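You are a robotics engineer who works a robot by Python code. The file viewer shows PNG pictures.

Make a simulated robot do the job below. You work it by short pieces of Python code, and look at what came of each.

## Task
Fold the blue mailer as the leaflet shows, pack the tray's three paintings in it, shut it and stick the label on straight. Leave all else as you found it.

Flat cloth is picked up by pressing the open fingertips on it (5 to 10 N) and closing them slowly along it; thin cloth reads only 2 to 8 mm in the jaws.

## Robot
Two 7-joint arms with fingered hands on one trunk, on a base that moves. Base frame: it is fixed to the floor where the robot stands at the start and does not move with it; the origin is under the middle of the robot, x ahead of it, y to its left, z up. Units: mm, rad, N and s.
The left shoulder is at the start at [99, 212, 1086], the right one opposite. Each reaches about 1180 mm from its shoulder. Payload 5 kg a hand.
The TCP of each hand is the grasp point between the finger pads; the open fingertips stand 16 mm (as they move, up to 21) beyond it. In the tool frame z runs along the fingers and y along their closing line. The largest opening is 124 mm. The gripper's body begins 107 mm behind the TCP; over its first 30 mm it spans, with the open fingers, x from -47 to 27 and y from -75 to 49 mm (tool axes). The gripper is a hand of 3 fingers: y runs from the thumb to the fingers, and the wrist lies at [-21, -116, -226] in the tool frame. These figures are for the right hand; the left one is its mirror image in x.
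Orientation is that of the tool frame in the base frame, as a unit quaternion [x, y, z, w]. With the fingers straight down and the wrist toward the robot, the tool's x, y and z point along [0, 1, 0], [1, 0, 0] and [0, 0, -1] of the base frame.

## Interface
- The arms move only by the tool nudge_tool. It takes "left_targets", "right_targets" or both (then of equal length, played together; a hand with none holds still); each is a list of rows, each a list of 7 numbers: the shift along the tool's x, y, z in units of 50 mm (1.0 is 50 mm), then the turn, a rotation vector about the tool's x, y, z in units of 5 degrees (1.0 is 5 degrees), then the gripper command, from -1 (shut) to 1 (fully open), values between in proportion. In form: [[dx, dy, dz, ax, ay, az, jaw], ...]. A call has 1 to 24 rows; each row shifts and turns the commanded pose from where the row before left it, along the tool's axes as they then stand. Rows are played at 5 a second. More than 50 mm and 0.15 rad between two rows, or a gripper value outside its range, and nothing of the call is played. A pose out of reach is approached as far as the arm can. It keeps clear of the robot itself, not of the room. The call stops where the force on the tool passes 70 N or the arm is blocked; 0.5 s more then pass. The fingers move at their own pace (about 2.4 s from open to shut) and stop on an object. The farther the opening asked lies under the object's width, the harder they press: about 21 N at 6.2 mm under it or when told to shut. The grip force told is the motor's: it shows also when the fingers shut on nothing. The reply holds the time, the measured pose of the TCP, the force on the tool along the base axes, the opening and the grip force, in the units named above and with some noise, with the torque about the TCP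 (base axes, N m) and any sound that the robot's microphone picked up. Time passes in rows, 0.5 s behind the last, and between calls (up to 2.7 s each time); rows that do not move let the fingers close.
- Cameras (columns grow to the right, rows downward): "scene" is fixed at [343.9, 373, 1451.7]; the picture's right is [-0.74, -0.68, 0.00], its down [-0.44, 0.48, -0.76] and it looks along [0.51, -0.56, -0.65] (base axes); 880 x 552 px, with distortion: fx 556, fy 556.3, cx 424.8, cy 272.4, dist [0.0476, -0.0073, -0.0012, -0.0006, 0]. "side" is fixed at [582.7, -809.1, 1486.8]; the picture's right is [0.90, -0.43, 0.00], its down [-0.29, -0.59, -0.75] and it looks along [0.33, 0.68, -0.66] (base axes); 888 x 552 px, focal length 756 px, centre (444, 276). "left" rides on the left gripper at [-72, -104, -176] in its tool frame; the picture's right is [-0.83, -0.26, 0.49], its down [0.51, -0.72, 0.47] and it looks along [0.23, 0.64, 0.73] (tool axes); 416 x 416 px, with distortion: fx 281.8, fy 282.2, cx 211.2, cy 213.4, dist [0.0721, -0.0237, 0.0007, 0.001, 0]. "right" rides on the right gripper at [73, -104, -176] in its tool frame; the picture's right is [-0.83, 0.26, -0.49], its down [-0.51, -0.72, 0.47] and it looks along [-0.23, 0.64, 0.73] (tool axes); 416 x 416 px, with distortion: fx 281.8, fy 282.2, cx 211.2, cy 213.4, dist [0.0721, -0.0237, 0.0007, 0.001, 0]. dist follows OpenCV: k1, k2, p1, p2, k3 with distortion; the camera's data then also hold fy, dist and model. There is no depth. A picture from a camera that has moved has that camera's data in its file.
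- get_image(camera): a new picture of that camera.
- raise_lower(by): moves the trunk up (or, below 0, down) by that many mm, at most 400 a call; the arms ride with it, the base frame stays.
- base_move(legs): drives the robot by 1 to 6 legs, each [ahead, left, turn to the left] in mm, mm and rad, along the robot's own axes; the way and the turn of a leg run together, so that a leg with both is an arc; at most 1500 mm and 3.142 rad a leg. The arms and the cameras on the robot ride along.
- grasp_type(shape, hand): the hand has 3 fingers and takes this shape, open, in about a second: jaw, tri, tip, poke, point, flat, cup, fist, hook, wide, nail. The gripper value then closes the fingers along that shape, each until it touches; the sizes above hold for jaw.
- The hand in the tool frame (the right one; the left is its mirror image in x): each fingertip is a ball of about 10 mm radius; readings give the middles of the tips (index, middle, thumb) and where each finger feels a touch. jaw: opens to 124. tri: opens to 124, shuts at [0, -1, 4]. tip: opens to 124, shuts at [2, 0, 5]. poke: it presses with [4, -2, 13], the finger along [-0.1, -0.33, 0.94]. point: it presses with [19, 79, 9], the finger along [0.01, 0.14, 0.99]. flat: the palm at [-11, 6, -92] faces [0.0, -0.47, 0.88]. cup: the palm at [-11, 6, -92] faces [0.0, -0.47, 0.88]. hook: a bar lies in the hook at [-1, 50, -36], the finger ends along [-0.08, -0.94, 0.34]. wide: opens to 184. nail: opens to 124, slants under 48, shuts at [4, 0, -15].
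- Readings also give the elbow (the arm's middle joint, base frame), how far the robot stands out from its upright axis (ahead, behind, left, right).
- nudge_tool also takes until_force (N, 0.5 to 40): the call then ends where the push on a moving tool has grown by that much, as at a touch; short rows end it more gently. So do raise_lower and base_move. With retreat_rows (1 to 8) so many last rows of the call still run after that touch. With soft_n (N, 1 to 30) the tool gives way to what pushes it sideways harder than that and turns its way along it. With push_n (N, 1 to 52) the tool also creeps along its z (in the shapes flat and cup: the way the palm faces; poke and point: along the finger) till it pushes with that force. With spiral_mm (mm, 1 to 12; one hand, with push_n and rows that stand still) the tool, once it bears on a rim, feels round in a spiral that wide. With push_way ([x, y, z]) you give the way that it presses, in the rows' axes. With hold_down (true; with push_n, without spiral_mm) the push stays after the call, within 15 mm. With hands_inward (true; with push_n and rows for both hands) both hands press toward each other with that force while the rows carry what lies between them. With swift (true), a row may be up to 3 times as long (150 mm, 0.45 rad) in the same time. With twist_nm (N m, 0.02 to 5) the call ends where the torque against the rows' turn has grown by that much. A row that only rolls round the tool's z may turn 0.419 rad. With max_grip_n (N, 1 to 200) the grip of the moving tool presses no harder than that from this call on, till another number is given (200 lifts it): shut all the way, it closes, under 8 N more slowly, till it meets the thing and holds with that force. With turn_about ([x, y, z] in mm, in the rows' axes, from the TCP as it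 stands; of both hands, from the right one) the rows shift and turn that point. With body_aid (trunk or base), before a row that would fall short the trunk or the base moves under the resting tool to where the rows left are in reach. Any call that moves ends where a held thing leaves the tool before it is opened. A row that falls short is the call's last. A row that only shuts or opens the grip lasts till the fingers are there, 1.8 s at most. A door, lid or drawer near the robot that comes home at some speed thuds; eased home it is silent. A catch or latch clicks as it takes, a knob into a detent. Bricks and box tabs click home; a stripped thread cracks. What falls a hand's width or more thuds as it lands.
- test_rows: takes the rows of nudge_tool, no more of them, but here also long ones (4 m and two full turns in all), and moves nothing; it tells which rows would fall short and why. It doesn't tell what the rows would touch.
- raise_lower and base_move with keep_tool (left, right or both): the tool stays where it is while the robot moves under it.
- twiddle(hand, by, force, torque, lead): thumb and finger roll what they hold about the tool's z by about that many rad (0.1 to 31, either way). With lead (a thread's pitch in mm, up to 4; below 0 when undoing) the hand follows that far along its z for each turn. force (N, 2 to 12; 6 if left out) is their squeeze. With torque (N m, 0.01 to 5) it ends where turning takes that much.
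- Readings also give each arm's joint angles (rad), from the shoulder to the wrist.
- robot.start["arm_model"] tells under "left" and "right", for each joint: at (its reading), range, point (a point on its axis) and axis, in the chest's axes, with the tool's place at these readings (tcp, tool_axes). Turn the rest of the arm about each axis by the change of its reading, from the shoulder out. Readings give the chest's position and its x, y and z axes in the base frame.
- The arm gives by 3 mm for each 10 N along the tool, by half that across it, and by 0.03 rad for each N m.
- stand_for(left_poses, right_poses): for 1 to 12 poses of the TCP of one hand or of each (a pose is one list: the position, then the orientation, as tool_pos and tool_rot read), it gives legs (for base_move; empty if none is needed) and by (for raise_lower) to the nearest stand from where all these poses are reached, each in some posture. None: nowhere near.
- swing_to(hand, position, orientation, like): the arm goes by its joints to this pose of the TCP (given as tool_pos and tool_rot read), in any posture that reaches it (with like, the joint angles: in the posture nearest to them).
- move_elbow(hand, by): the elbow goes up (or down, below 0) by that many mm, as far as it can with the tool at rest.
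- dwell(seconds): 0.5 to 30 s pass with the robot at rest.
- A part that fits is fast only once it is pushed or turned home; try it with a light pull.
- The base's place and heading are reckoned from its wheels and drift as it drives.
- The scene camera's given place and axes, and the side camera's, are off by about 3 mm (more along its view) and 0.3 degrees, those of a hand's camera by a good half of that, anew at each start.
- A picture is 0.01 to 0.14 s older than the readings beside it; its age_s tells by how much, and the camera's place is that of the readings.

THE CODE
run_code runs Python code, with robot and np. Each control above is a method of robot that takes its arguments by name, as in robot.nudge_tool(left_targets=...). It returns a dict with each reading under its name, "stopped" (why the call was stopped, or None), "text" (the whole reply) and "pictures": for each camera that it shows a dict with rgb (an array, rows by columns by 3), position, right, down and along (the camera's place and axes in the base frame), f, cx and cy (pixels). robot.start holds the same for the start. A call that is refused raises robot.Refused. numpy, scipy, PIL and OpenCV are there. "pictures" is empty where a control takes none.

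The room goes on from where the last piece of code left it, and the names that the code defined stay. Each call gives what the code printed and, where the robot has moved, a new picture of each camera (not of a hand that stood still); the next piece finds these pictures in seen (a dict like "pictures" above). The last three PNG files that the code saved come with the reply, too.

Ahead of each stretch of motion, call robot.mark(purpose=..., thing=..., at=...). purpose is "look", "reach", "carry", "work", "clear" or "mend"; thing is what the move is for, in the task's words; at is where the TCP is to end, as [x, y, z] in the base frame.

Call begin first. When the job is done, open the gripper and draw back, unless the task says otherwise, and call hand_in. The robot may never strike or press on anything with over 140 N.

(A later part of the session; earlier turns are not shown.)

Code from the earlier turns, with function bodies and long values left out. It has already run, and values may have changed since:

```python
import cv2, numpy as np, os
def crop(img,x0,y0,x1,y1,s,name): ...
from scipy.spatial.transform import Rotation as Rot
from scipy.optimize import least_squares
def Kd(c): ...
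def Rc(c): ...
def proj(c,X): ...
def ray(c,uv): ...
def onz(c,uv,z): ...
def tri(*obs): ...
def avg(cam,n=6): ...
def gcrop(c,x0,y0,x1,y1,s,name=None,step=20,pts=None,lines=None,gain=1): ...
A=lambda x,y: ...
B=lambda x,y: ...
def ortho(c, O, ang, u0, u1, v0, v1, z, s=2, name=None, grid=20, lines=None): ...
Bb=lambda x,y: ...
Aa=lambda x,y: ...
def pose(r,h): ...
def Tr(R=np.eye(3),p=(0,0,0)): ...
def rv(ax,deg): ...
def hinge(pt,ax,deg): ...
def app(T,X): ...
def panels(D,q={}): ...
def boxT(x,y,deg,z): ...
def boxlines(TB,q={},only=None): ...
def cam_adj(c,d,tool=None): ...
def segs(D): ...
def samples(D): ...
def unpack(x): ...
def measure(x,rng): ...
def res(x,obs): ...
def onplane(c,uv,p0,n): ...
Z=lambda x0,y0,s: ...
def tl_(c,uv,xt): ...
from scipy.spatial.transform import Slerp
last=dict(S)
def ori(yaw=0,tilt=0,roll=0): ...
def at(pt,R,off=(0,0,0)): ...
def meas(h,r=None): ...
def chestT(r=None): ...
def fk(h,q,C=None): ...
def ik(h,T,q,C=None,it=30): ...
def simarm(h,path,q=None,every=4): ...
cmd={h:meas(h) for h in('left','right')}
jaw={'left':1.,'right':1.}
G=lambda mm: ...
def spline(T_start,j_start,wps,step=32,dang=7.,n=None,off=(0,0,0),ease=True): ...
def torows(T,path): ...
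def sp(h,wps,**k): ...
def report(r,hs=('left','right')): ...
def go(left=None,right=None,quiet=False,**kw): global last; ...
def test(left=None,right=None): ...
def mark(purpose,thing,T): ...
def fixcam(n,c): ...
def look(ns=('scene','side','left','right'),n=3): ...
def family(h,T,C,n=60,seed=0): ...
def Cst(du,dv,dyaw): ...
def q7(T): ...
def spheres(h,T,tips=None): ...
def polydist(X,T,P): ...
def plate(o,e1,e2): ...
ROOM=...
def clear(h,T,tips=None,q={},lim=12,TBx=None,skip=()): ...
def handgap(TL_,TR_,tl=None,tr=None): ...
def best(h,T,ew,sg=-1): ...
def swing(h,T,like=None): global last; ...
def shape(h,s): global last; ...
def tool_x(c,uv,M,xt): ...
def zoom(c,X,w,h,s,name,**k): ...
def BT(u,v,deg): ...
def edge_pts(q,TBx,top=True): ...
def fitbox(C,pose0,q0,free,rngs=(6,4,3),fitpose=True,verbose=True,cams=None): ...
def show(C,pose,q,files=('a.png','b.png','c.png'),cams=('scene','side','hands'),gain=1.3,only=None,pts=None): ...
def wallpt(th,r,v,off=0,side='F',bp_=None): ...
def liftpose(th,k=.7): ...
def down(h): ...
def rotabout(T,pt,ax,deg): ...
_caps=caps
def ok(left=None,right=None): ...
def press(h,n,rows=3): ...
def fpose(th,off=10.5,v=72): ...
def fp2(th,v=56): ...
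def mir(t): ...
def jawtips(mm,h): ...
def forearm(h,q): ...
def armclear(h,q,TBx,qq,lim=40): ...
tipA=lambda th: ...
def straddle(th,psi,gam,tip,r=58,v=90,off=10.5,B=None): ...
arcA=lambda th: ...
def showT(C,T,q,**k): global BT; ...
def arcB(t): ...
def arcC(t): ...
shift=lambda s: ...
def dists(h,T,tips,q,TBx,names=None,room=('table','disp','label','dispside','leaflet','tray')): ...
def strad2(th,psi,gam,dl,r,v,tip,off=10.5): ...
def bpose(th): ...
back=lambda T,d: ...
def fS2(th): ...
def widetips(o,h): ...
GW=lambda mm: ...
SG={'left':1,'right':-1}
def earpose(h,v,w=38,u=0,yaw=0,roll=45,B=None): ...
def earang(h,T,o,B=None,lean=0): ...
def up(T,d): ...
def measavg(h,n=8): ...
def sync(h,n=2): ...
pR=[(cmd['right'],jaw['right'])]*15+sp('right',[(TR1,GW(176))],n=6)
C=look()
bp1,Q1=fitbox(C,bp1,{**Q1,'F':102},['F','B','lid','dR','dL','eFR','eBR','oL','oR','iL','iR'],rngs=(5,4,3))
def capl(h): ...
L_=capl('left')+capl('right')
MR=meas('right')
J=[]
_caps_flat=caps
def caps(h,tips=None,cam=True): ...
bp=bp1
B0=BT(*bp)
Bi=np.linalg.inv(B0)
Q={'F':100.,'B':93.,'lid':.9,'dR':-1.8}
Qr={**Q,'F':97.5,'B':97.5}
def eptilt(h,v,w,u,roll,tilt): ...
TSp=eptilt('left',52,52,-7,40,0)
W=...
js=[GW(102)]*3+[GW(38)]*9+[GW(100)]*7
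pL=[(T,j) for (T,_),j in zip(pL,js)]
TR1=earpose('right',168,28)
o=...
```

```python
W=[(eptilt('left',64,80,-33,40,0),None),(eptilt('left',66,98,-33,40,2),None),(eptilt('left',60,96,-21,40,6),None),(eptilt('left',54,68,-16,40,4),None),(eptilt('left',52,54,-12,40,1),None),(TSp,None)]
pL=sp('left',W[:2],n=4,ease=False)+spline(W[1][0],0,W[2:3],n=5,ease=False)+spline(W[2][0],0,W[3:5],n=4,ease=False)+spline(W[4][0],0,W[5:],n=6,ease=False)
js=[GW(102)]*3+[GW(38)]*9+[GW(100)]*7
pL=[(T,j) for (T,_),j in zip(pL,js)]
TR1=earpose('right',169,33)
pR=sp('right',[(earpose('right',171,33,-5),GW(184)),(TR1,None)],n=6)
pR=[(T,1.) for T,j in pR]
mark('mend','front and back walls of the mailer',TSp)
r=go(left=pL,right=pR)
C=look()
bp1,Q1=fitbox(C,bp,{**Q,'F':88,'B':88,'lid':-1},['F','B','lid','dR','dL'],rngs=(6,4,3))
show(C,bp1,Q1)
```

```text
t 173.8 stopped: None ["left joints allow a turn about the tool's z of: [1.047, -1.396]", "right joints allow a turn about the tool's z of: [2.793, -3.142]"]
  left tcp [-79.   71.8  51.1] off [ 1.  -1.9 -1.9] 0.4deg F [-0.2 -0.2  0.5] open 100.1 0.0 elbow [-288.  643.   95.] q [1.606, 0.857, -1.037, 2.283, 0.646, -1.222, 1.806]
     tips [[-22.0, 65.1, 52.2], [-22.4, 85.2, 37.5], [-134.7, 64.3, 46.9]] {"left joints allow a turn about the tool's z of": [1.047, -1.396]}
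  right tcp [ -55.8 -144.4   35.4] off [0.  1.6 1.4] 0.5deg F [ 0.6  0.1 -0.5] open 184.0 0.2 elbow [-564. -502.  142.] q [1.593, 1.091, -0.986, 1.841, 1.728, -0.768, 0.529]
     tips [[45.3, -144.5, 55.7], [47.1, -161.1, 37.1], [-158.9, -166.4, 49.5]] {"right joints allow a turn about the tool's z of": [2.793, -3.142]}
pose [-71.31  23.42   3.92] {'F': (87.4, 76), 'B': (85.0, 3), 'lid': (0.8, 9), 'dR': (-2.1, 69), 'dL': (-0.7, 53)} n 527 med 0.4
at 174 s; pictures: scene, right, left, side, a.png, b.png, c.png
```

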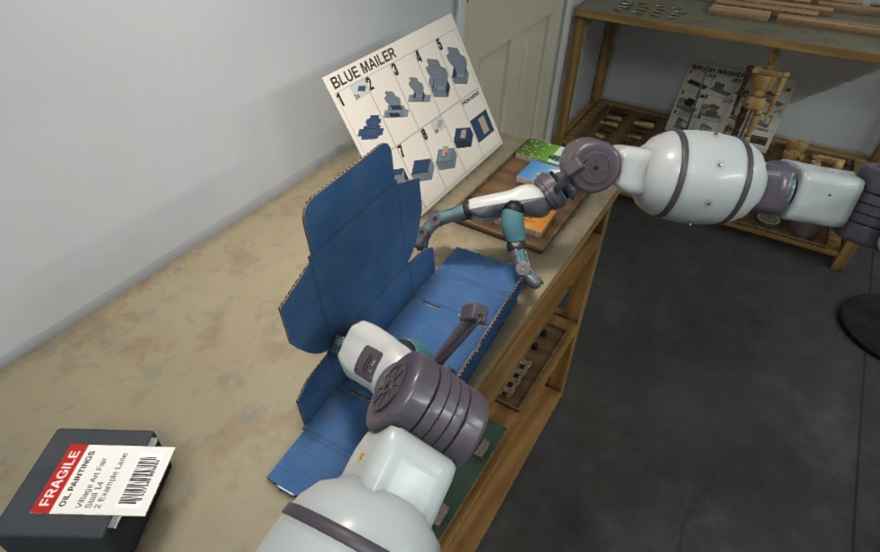

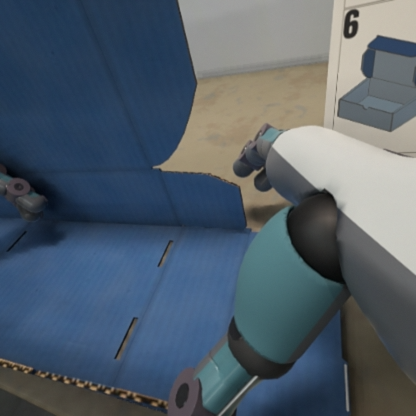

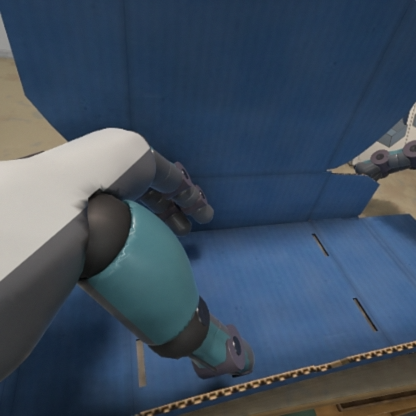

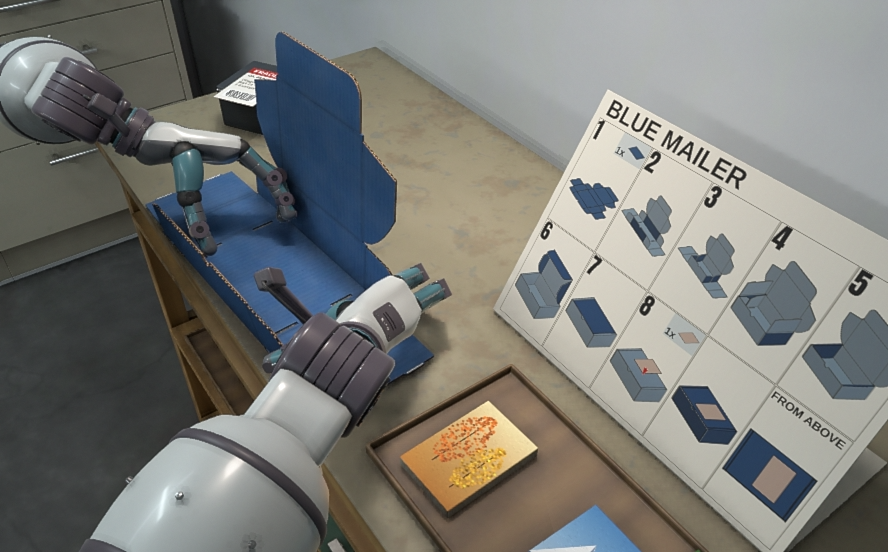

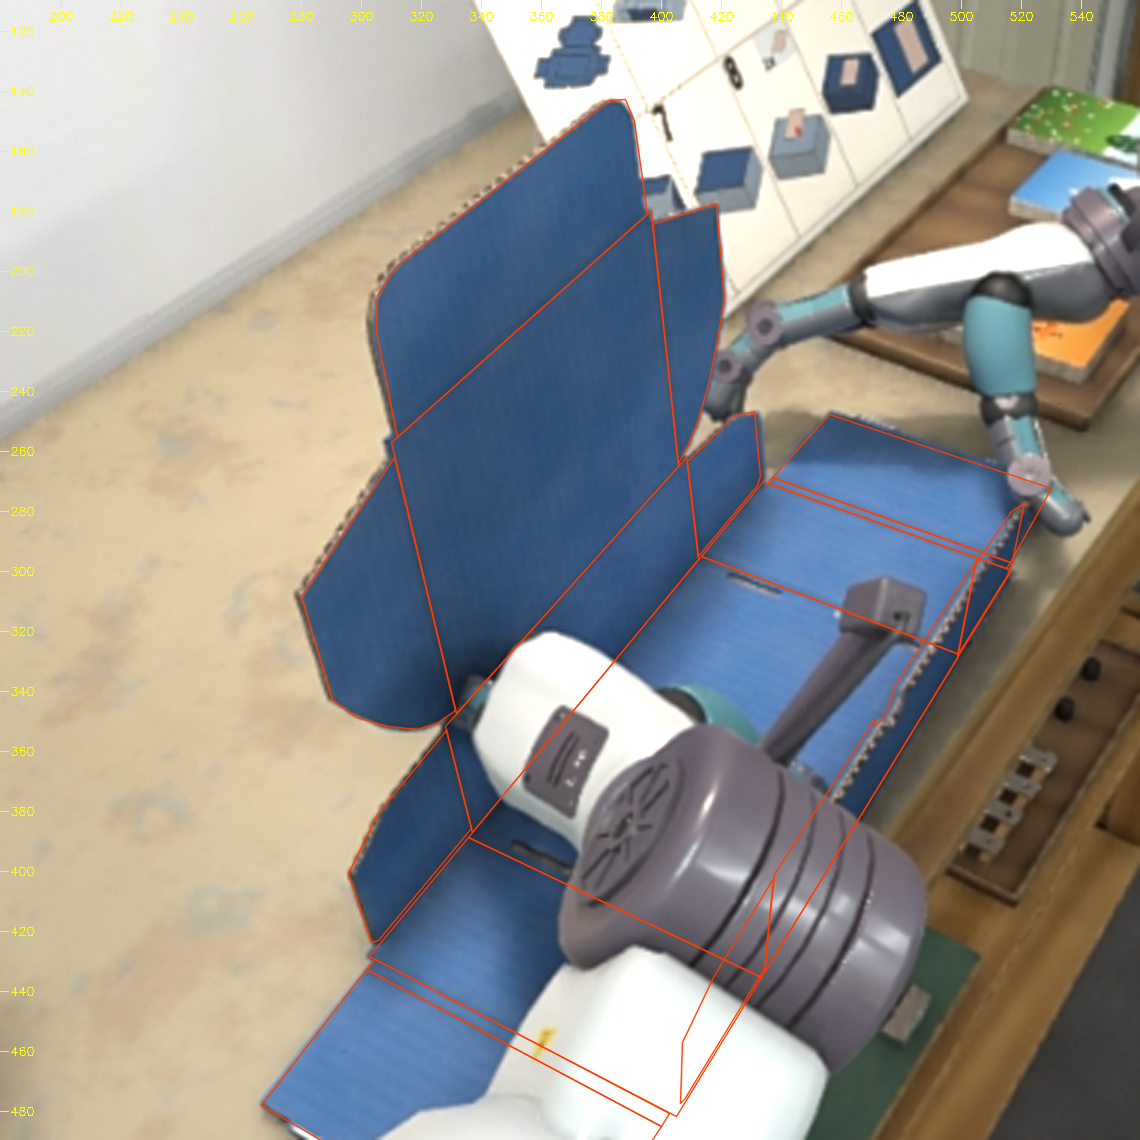

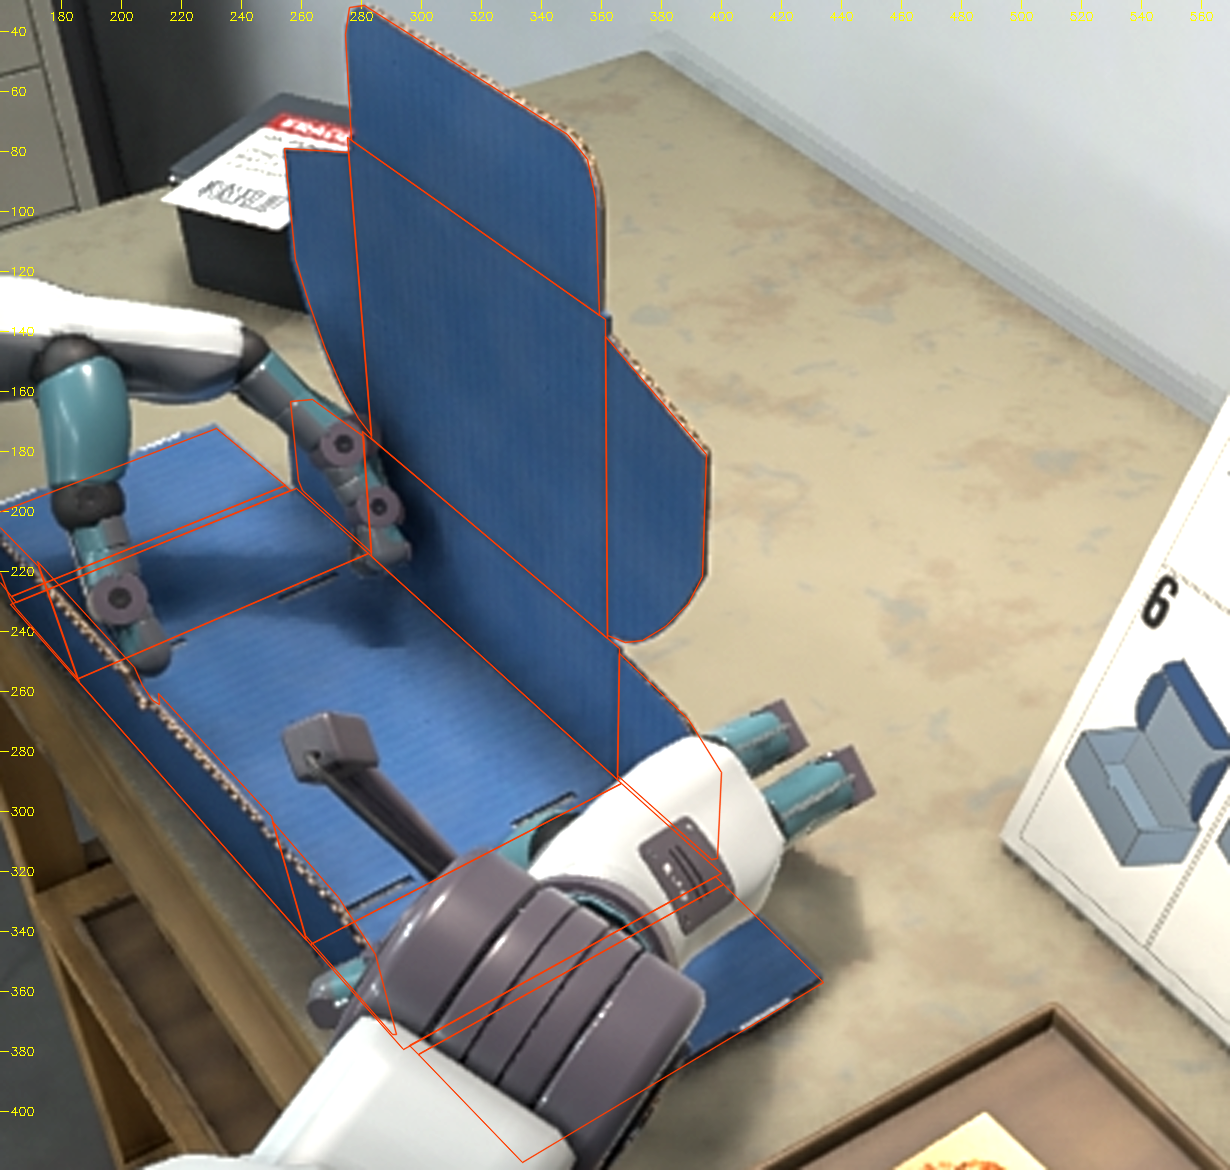

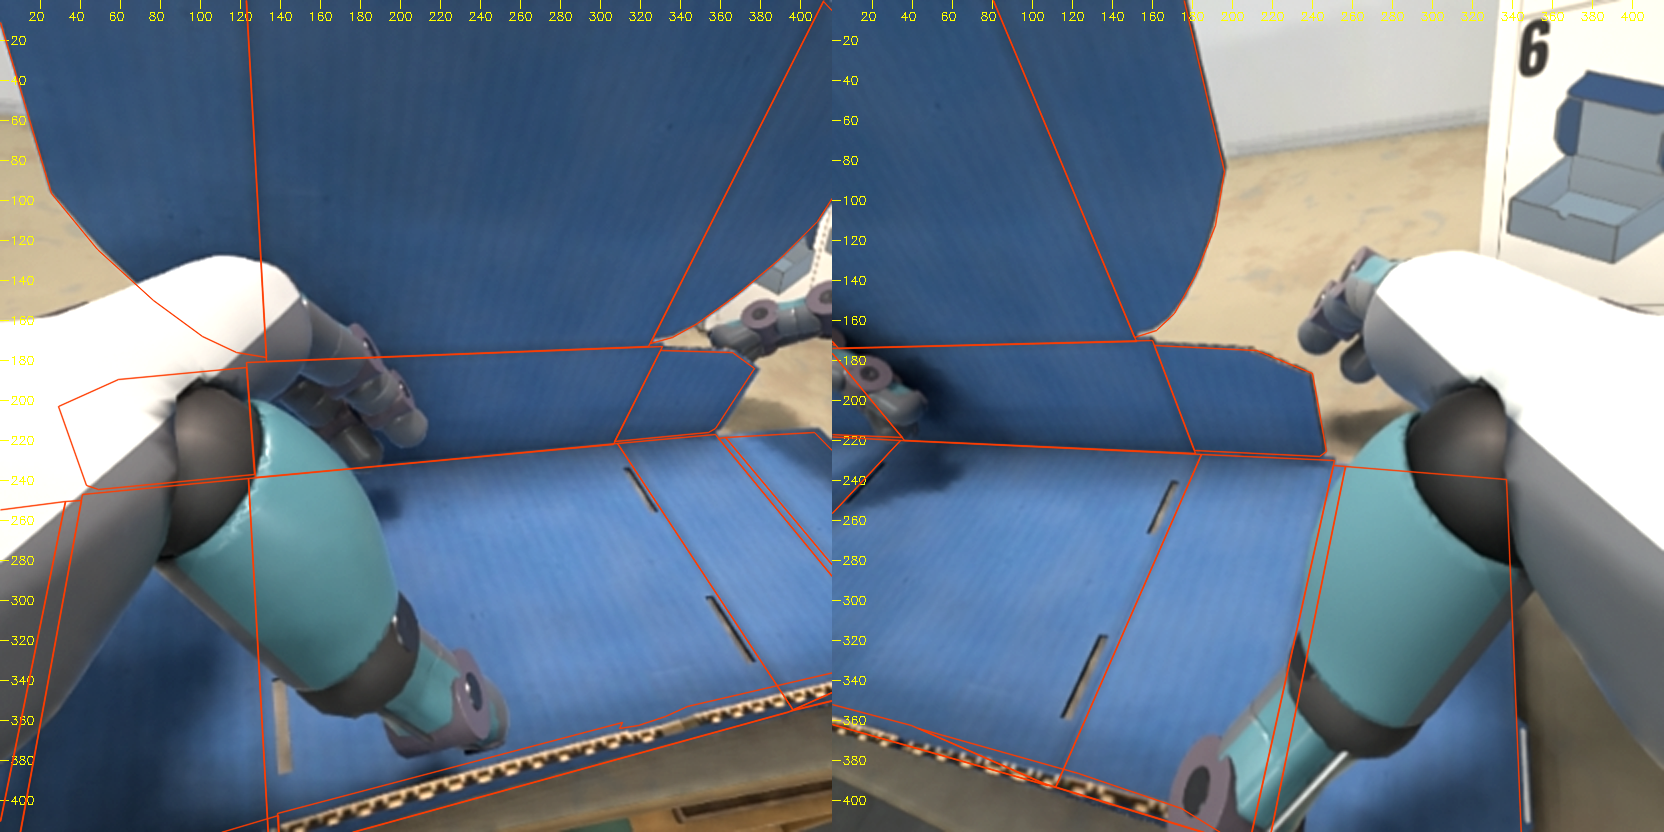

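```python
bp=bp1;B0=BT(*bp);Bi=np.linalg.inv(B0);Q={**Q1,'F':85.}
EW=[(167,172),(165,161),(164,150),(164,140),(164,130),(164,120),(163,110),(162,100),(160,90),(157,80),(154,72),(152,72)]
pR=[(earpose('right',v,32),GW(o)) for v,o in EW]
print([earang('right',T,(j+1)*92,lean=5) for T,j in pR[-3:]])
mark('work','right ears of the mailer',pR[-1][0])
r=go(right=pR);report(r,['left'])
C=look()
bp1,Q1=fitbox(C,bp,{**Q,'eFR':48,'eBR':50},['B','lid','dR','dL'],rngs=(6,4,3))
show(C,bp1,Q1)
```

```text
[[(47, 51, 35), (35, 65, 17), (41, 57, 30)], [(53, 51, 35), (39, 64, 17), (46, 56, 30)], [(54, 49, 35), (40, 62, 17), (48, 55, 30)]]
t 177.2 stopped: None ["right joints allow a turn about the tool's z of: [2.618, -3.142]"]
  right tcp [ -59.8 -127.    34.5] off [1.2 1.2 1.5] 0.5deg F [ 0.1 -0.9  0.9] open 122.4 20.7 elbow [-563. -497.  142.] q [1.593, 1.087, -0.997, 1.881, 1.669, -0.749, 0.602]
     tips [[1.3, -113.2, 36.9], [8.9, -131.8, 21.1], [-117.7, -128.1, 31.3]] {'right_touch': [[11.4, 54.0, 8.4], None, [3.6, -49.0, 6.7]], "right joints allow a turn about the tool's z of": [2.618, -3.142]}
t 177.2 stopped: None ["right joints allow a turn about the tool's z of: [2.618, -3.142]"]
  left tcp [-79.2  72.1  51.4] off [ 0.9 -1.7 -1.6] 0.4deg F [ 0.8  0.9 -0.1] open 99.9 0.0 elbow [-288.  643.   95.] q [1.606, 0.857, -1.037, 2.285, 0.646, -1.222, 1.806]
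     tips [[-19.3, 67.1, 53.3], [-20.4, 86.4, 37.5], [-140.1, 65.2, 48.1]] {'left_touch': [None, [16.7, 87.1, -46.4], [0.3, -75.5, -22.4]]}
pose [-72.24  26.83   1.39] {'B': (85.8, 4), 'lid': (2.3, 21), 'dR': (-2.1, 0), 'dL': (-0.1, 15)} n 108 med 0.59
at 178 s; pictures: scene, right, side, a.png, b.png, c.png
```

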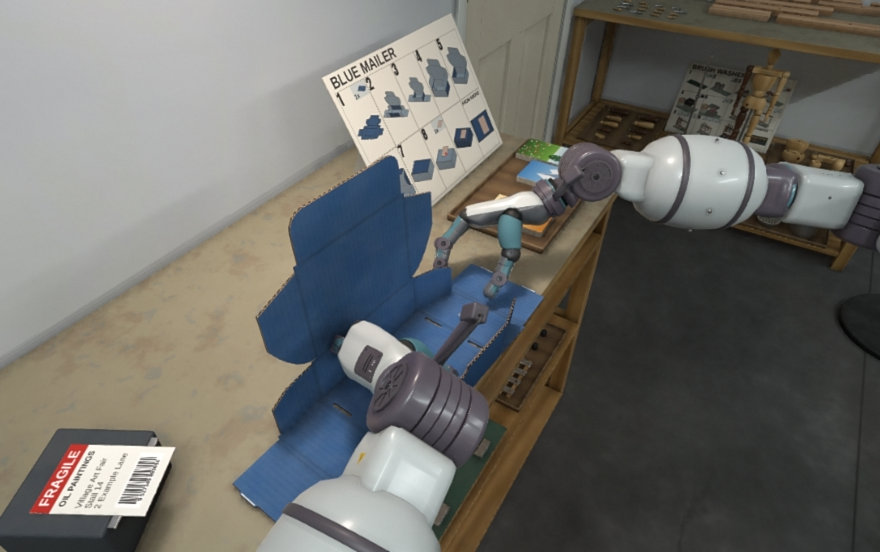

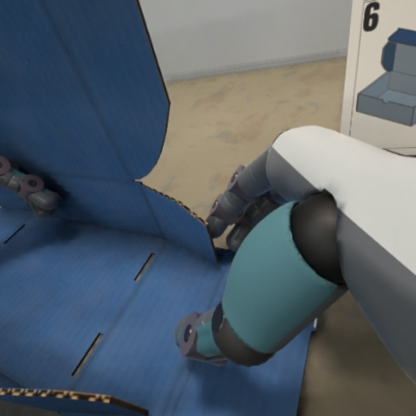

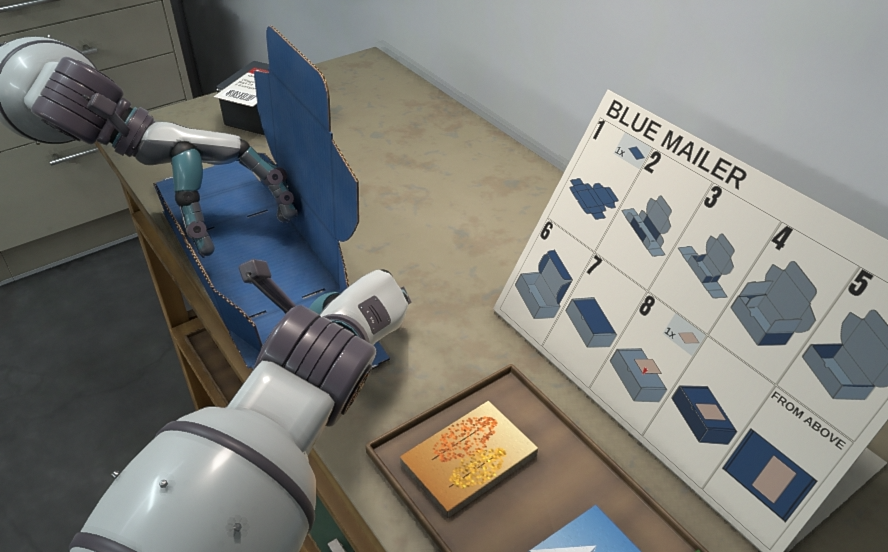

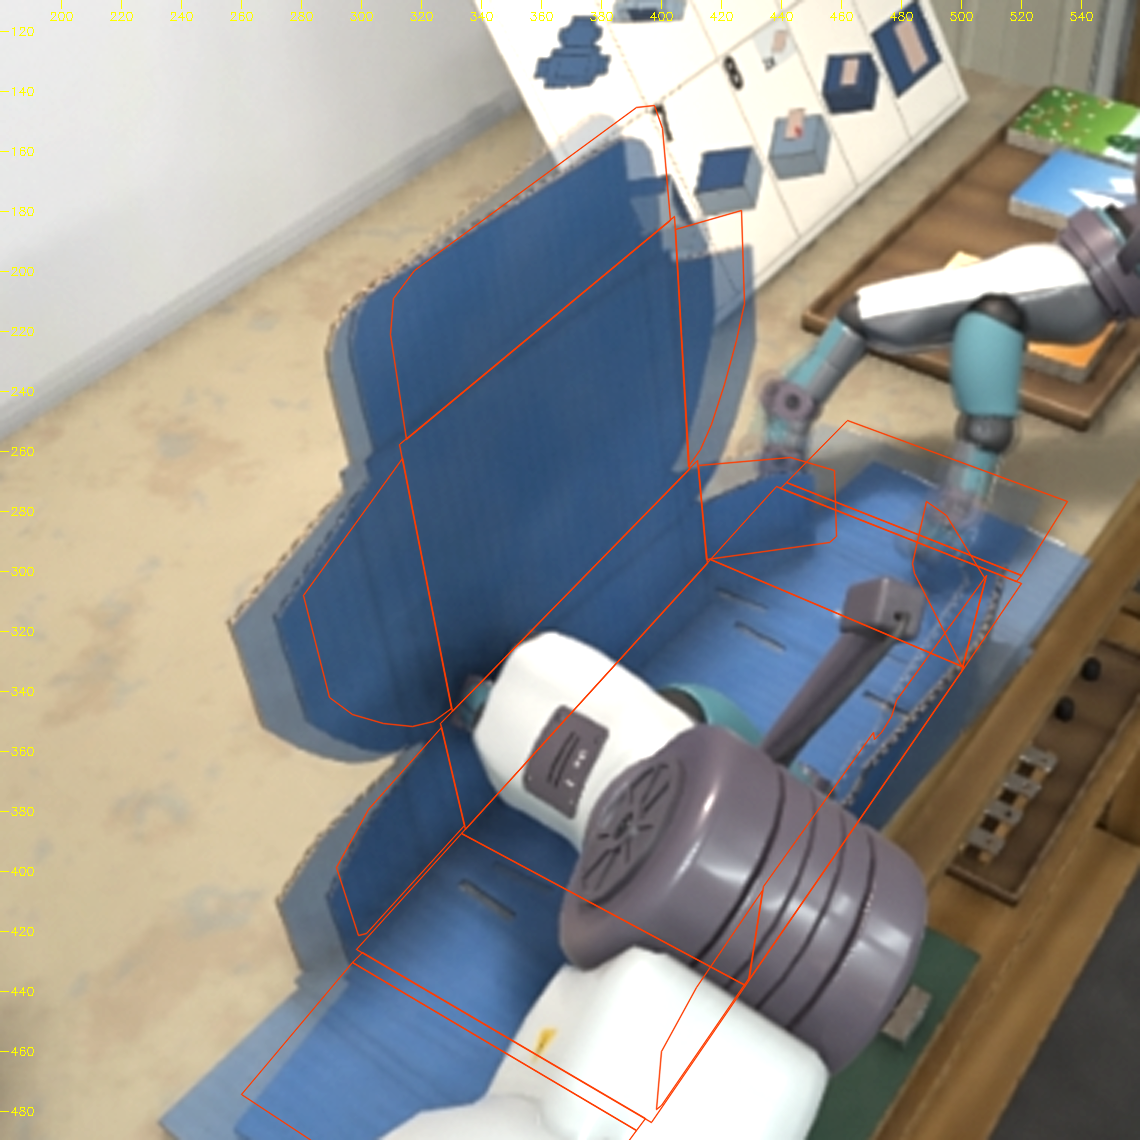

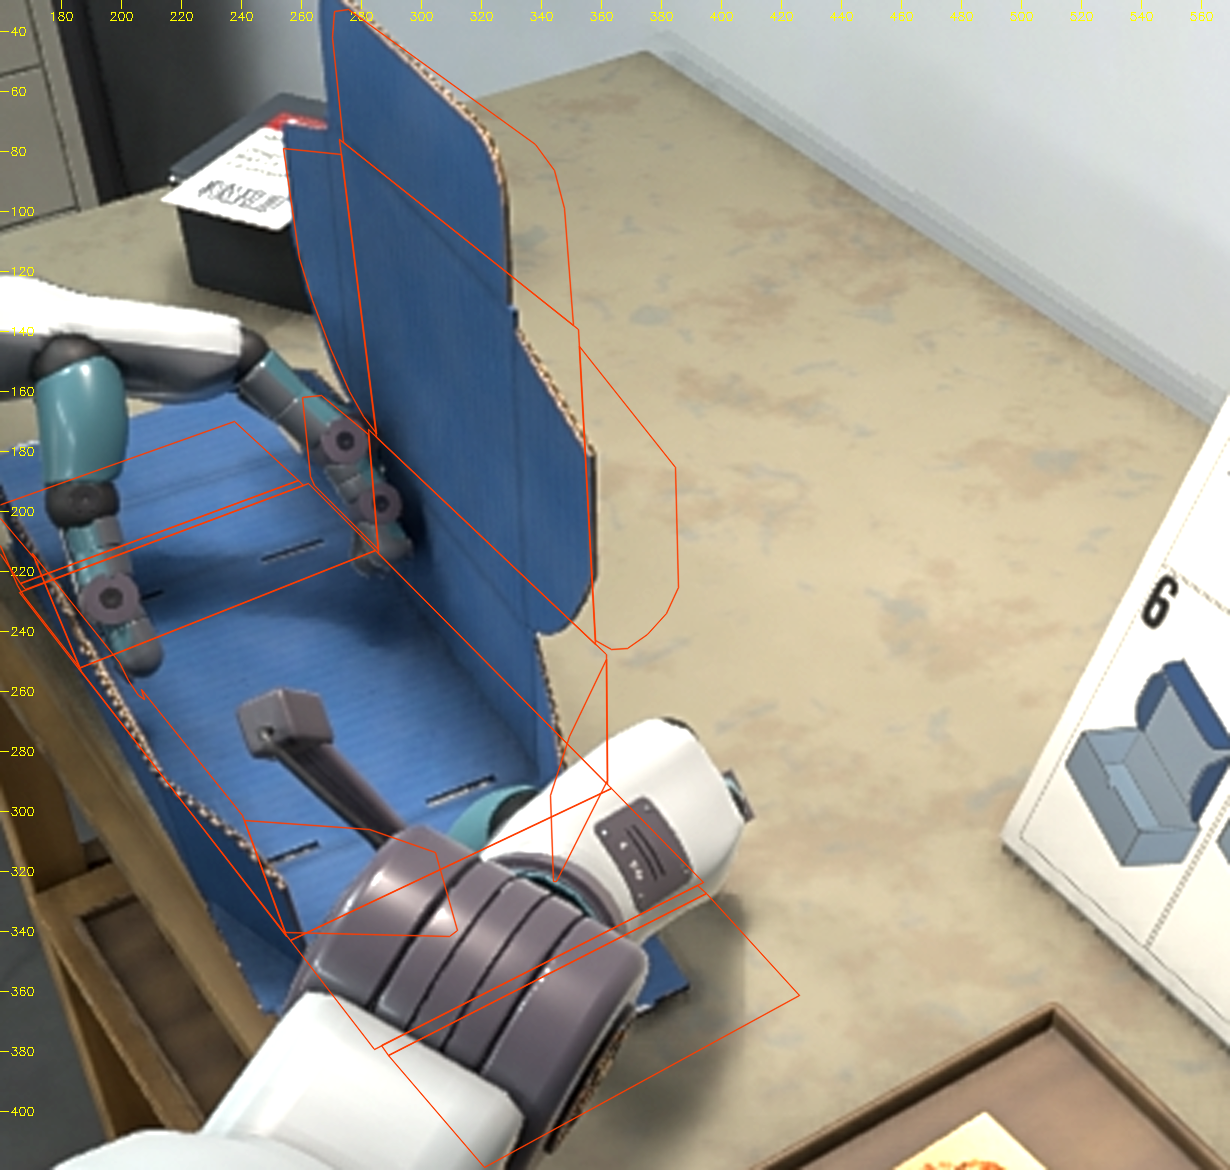

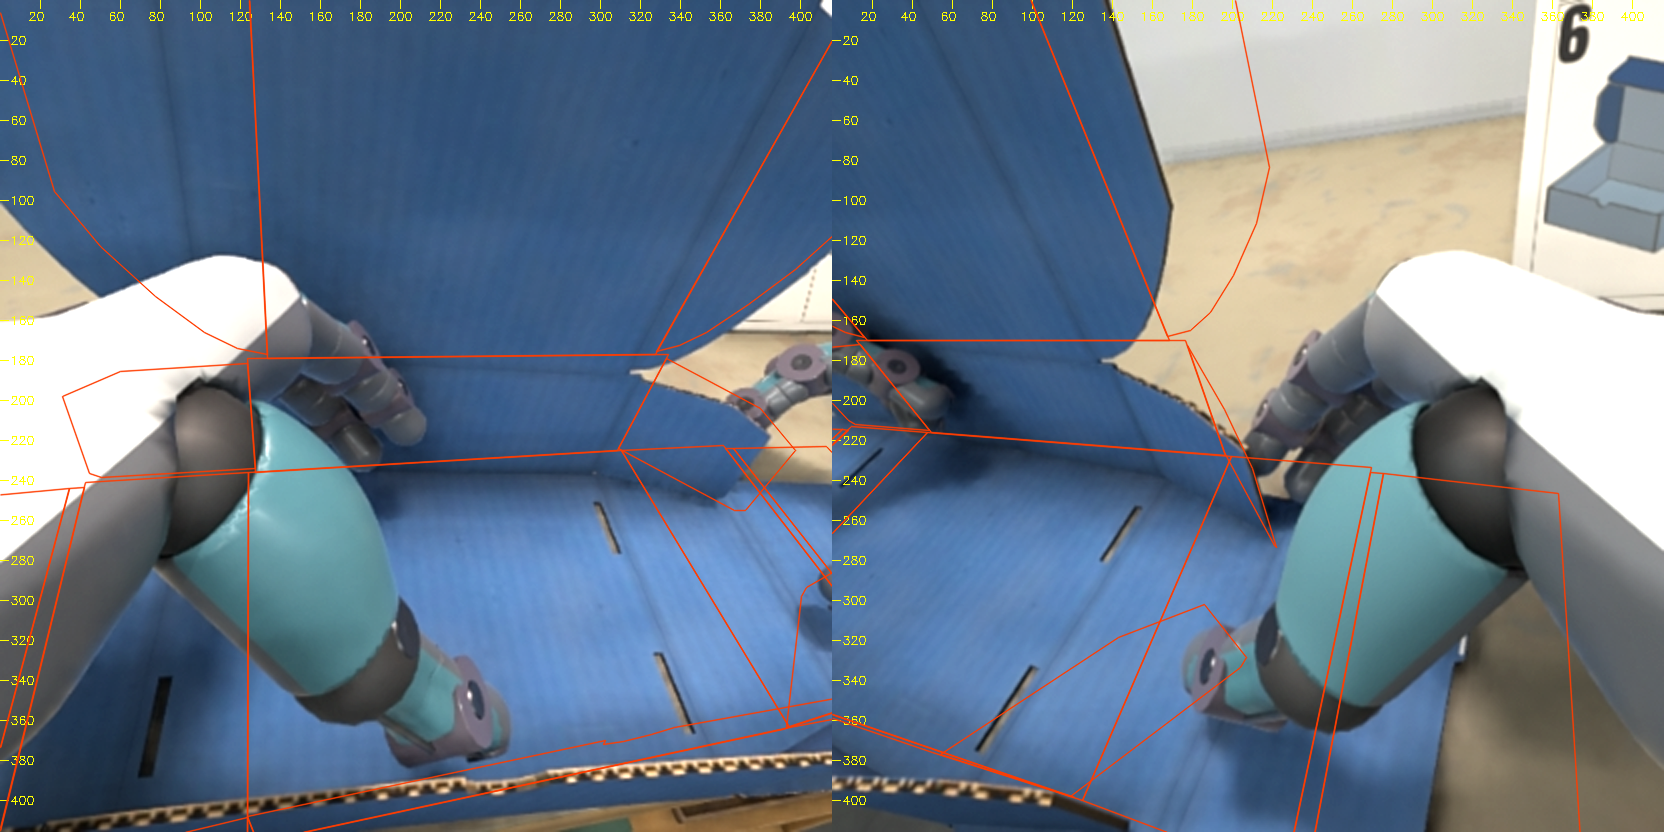

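```python
C=look()
X=[onz(C['scene'],p,1) for p in((233,484),(471,264),(543,294))];print(np.round(X,1))
Mi=X[1]-X[2]
# far corners of the side panels: (71,255.7),(71,-255.7),(-71,-255.7)
Pm=np.array([(71.2,255.7),(71.2,-255.7),(-71.2,-255.7)])
so=least_squares(lambda x:(app(BT(*x),np.c_[Pm,np.ones(3)])[:,:2]-np.array(X)[:,:2]).ravel(),[-80,50,-8]);print(so.x,so.fun.round(1))
bp1,Q1=fitbox(C,so.x,{**Q,'F':84,'B':84,'eFR':15,'eBR':28,'iL':2,'iR':2},['F','B','lid','dR','dL','eFR','eBR','eBL','iL','iR'],rngs=(8,6,4,3))
show(C,bp1,Q1)
```

```text
[[  10.4  310.     1. ]
 [ -28.4 -200.9    1. ]
 [-165.9 -197.8    1. ]]
[-79.22468586  57.06688712  -3.85704954] [-1.4 -2.6  3.  -2.  -1.6  4.5]
pose [-80.06  61.28  -4.41] {'F': (86.1, 90), 'B': (85.3, 7), 'lid': (1.9, 10), 'dR': (-1.5, 68), 'dL': (0.2, 49), 'eFR': (17.3, 28), 'eBR': (17.1, 49), 'eBL': (3.3, 28), 'iL': (1.7, 34), 'iR': (3.0, 51)} n 525 med 0.27
at 178 s; pictures: a.png, b.png, c.png
```

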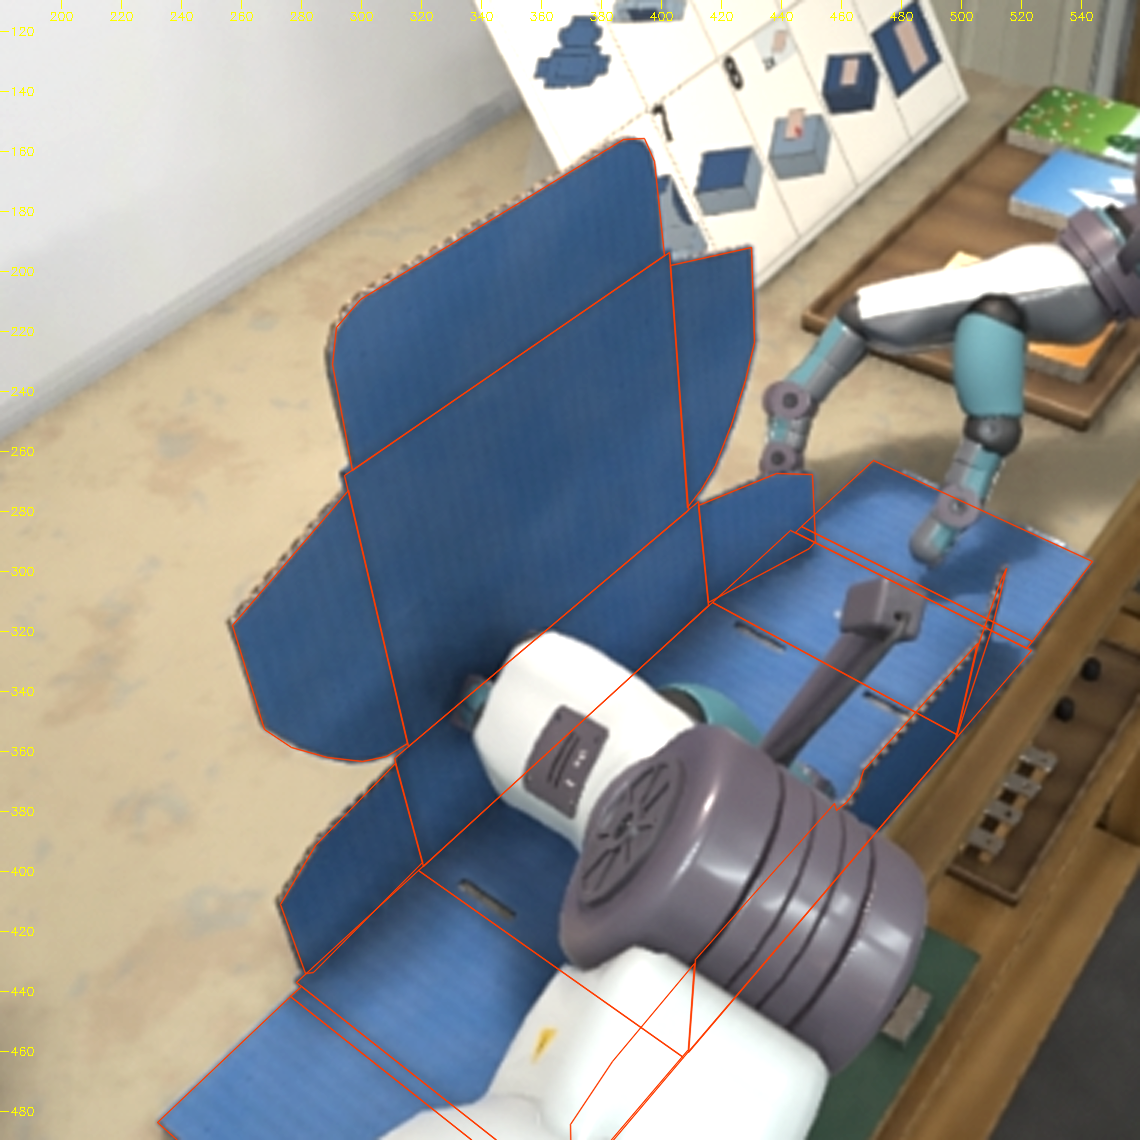

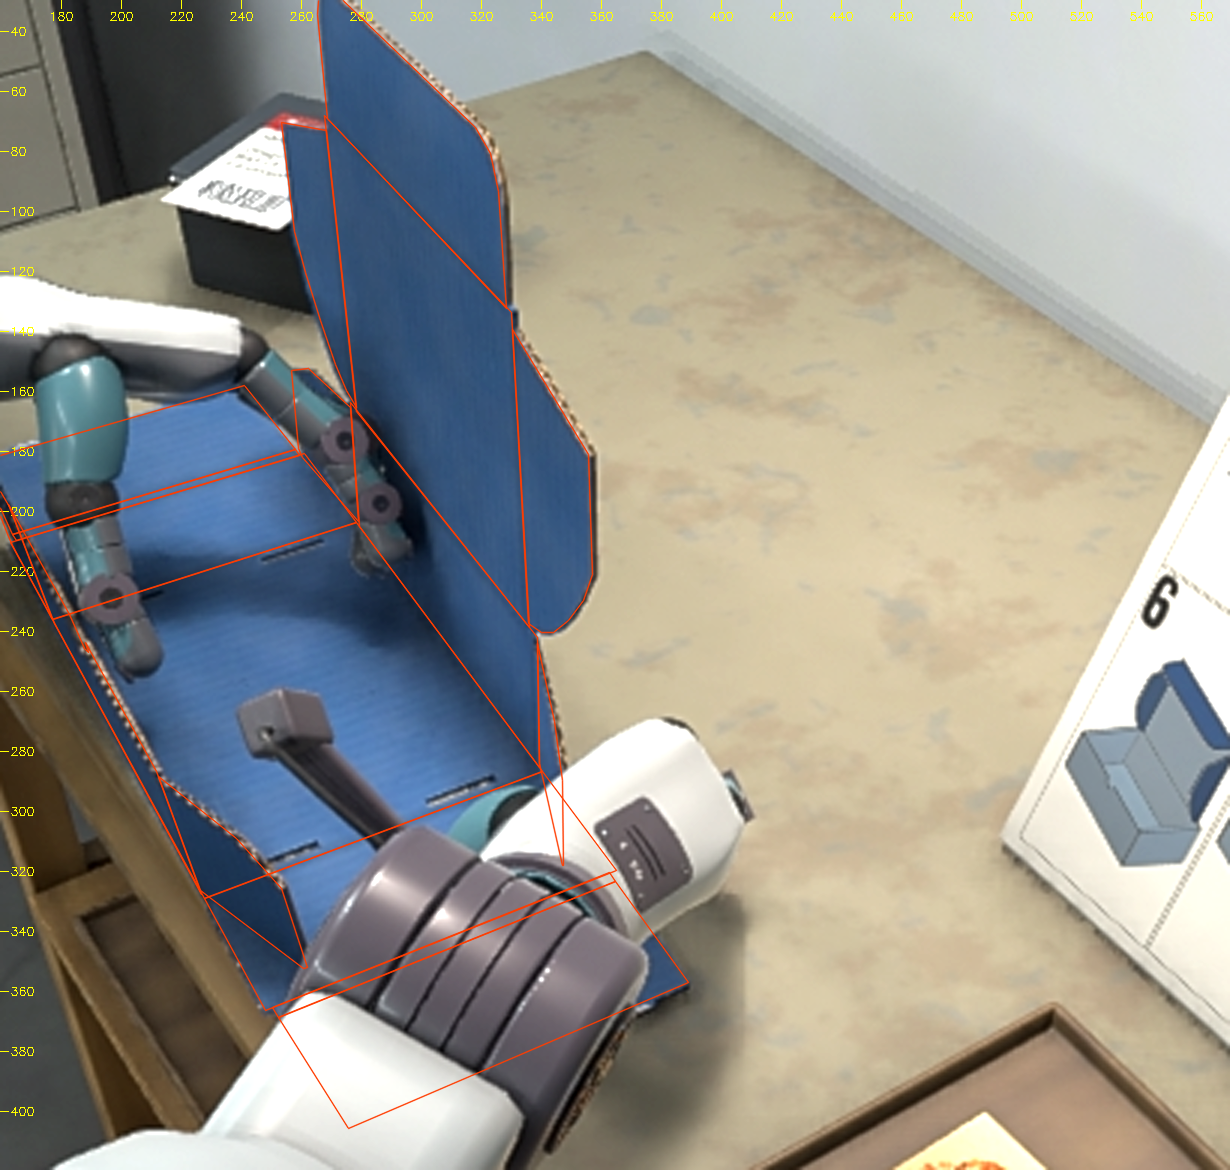

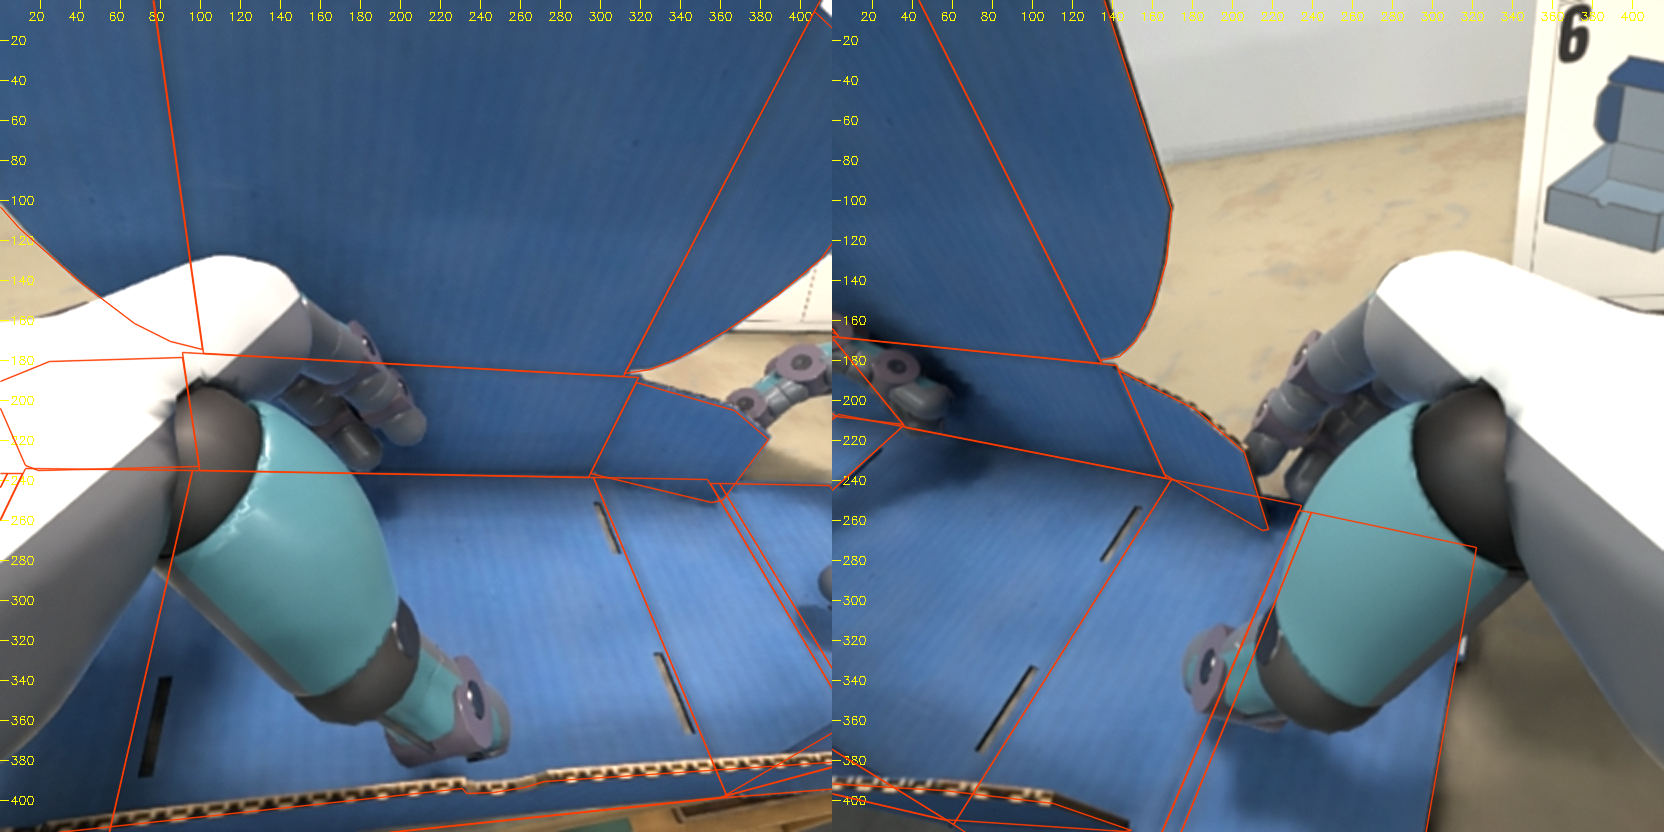

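```python
bp=bp1;B0=BT(*bp);Bi=np.linalg.inv(B0);Q={**Q1,'F':85.,'eBL':2}
bpT=np.array([-105.,18.,3.]);BTg=BT(*bpT)
print(app(Bi,cmd['left'][:3,3]),app(Bi,cmd['right'][:3,3]))
RA=earpose('right',194,36,0);RB=earpose('right',150,33,0)
pR=sp('right',[(RA,None)],n=8);pR=[(T,GW(150)) for T,j in pR]
p2=spline(RA,0,[(RB,None)],n=5);pR+=[(T,GW(150 if i<3 else 136)) for i,(T,j) in enumerate(p2)]
o=72.
for i,(T,j) in enumerate(pR):
    o+=np.clip((j+1)*92-o,-10.5,10.5);print(i,app(Bi,T[:3,3]).round(),round(o),clear('right',T,widetips(o,'right'),Q,TBx=B0,lim=9))
# left: level thumb and middle finger, sink
Lrel=Bi@cmd['left']
Rl=rv((0,1,0),-5.6)@ori(0,0,-40)
Lend=at((-3,16,25),Rl)
print([app(Lend,t).round(1) for t in widetips(100,'left')])
for o in(90,95,100): print(o,clear('left',Tr(np.eye(3),(0,0,-10))@Lend,widetips(o,'left'),{'F':88,'B':85},TBx=np.eye(4),lim=15,skip=tuple(ROOM)))
ss=np.array([.06,.2,.38,.56,.74,.9,1.])
def blend(A,B_,s): return Tr(Slerp([0,1],Rot.from_matrix([A[:3,:3],B_[:3,:3]]))(s).as_matrix(),A[:3,3]*(1-s)+B_[:3,3]*s)
pL2=[(BT(*(bp+(bpT-bp)*s))@blend(Lrel,Lend,s**2),GW(100)) for s in ss]
pR2=[(BT(*(bp+(bpT-bp)*s))@Bi@RB,GW(136)) for s in ss]
pLa=[(cmd['left'],jaw['left'])]*len(pR)+pL2;pRa=pR+pR2
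print(np.abs(np.array(torows(cmd['left'],pLa))).max(0).round(2),np.abs(np.array(torows(cmd['right'],pRa))).max(0).round(2))
q=simarm('left',pL2);print(armclear('left',q,BTg,Q))
```

```text
[-0.91938665 12.40744748 52.        ] [  33.64580744 -187.47374569   32.        ]
0 [  31. -188.   32.] 82 {'eBR': ('i3', 9.0), 'oR': ('m3', 8.8), 'sR': ('m3', 8.2), 'iR': ('m3', 8.0), 'table': ('m3', 8.0)}
1 [  26. -189.   33.] 93 {'iR': ('m3', 8.6), 'table': ('m3', 8.6)}
2 [  21. -190.   34.] 104 {}
3 [  16. -191.   34.] 114 {'eFR': ('t3', 7.3)}
4 [  11. -192.   35.] 124 {'eFR': ('t3', 6.3)}
5 [   6. -193.   35.] 135 {}
6 [   2. -194.   36.] 146 {}
7 [   0. -194.   36.] 150 {}
8 [   0. -188.   36.] 150 {}
9 [   0. -176.   35.] 150 {'eFR': ('t3', 8.5), 'eBR': ('i2', 8.8)}
10 [   0. -163.   34.] 150 {'eFR': ('t2', -1.2), 'eBR': ('i2', 4.1)}
11 [   0. -154.   33.] 140 {'eFR': ('t2', -8.0), 'eBR': ('i2', -4.9)}
12 [   0. -150.   33.] 136 {'eFR': ('t2', -10.5), 'eBR': ('i2', -7.9), 'oR': ('m3', 8.3)}
[array([56.5,  6.2, 33.2]), array([58.1, 25. , 16.8]), array([-62.5,  14.1,  16.9])]
90 {'floor': ('t3', -5.7), 'F': ('t1', -6.2), 'B': ('m1', 0.3), 'lid': ('m1', 12.1), 'eFL': ('flange', 8.1)}
95 {'floor': ('t3', -5.9), 'F': ('t1', -6.2), 'B': ('m1', -0.5), 'lid': ('m1', 11.3), 'eFL': ('flange', 8.1)}
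100 {'floor': ('t3', -6.1), 'F': ('t1', -6.0), 'B': ('m1', -1.2), 'lid': ('m1', 10.5), 'eFL': ('flange', 8.1)}
[0.07 0.12 0.18 0.14 0.01 0.36 0.09] [0.16 0.1  0.18 0.19 0.   0.19 0.63]
left 0 [ 1.61  0.85 -1.04  2.29  0.64 -1.24  1.81] err 0.000 elbow [-288.  642.   94.] wrist [-211.  222.  212.]
left 4 [ 1.58  0.79 -1.09  2.32  0.49 -1.29  1.86] err 0.000 elbow [-281.  619.   73.] wrist [-239.  194.  190.]
left 6 [ 1.56  0.78 -1.11  2.33  0.42 -1.25  1.85] err 0.000 elbow [-284.  616.   64.] wrist [-248.  188.  173.]
{}
at 178 s; pictures: none, as the robot has not moved
```

```python
RB=earpose('right',163,33,0)
pR=sp('right',[(RA,None)],n=8);pR=[(T,GW(152)) for T,j in pR]
p2=spline(RA,0,[(RB,None)],n=4);pR+=[(T,GW(152 if i<2 else 143)) for i,(T,j) in enumerate(p2)]
Lend=at((-1,16,27),Rl)
pL2=[(BT(*(bp+(bpT-bp)*s))@blend(Lrel,Lend,s**2),GW(100)) for s in ss]
pR2=[(BT(*(bp+(bpT-bp)*s))@Bi@RB,GW(143)) for s in ss]
pLa=[(cmd['left'],jaw['left'])]*len(pR)+pL2;pRa=pR+pR2
mark('carry','mailer to the table edge',pL2[-1][0])
r=go(left=pLa,right=pRa)
C=look(n=2)
bp1,Q1=fitbox(C,bpT,Q,['F','B','lid','eFR','eBR'],rngs=(12,8,6,4,3))
show(C,bp1,Q1)
```

```text
t 182.6 stopped: None ["left joints allow a turn about the tool's z of: [6.109, -1.396]", "right joints allow a turn about the tool's z of: [2.618, -3.316]"]
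  left tcp [-107.7   31.8   28.7] off [-0.8 -2.1  0.7] 0.4deg F [-0.4  0.7  0.1] open 100.4 0.0 elbow [-282.  613.   63.] q [1.562, 0.775, -1.11, 2.323, 0.431, -1.26, 1.848]
     tips [[-48.3, 25.4, 36.0], [-47.6, 44.9, 20.4], [-168.2, 26.5, 19.9]] {'left_touch': [None, None, [1.0, -74.2, -22.8]], "left joints allow a turn about the tool's z of": [6.109, -1.396]}
  right tcp [ -96.  -142.5   33.3] off [ 0.4  2.3 -0.7] 0.5deg F [-0.3  0.1 -0.2] open 144.1 0.1 elbow [-605. -516.  158.] q [1.555, 1.182, -0.99, 1.96, 1.689, -0.705, 0.606]
     tips [[-16.3, -135.2, 40.2], [-14.4, -151.4, 23.1], [-178.1, -148.5, 35.2]] {"right joints allow a turn about the tool's z of": [2.618, -3.316]}
pose [-104.97   12.07    3.52] {'F': (88.7, 20), 'B': (85.2, 2), 'lid': (2.9, 21), 'eFR': (15.8, 9), 'eBR': (1.5, 4)} n 91 med 0.64
at 183 s; pictures: scene, right, left, side, a.png, b.png, c.png
```

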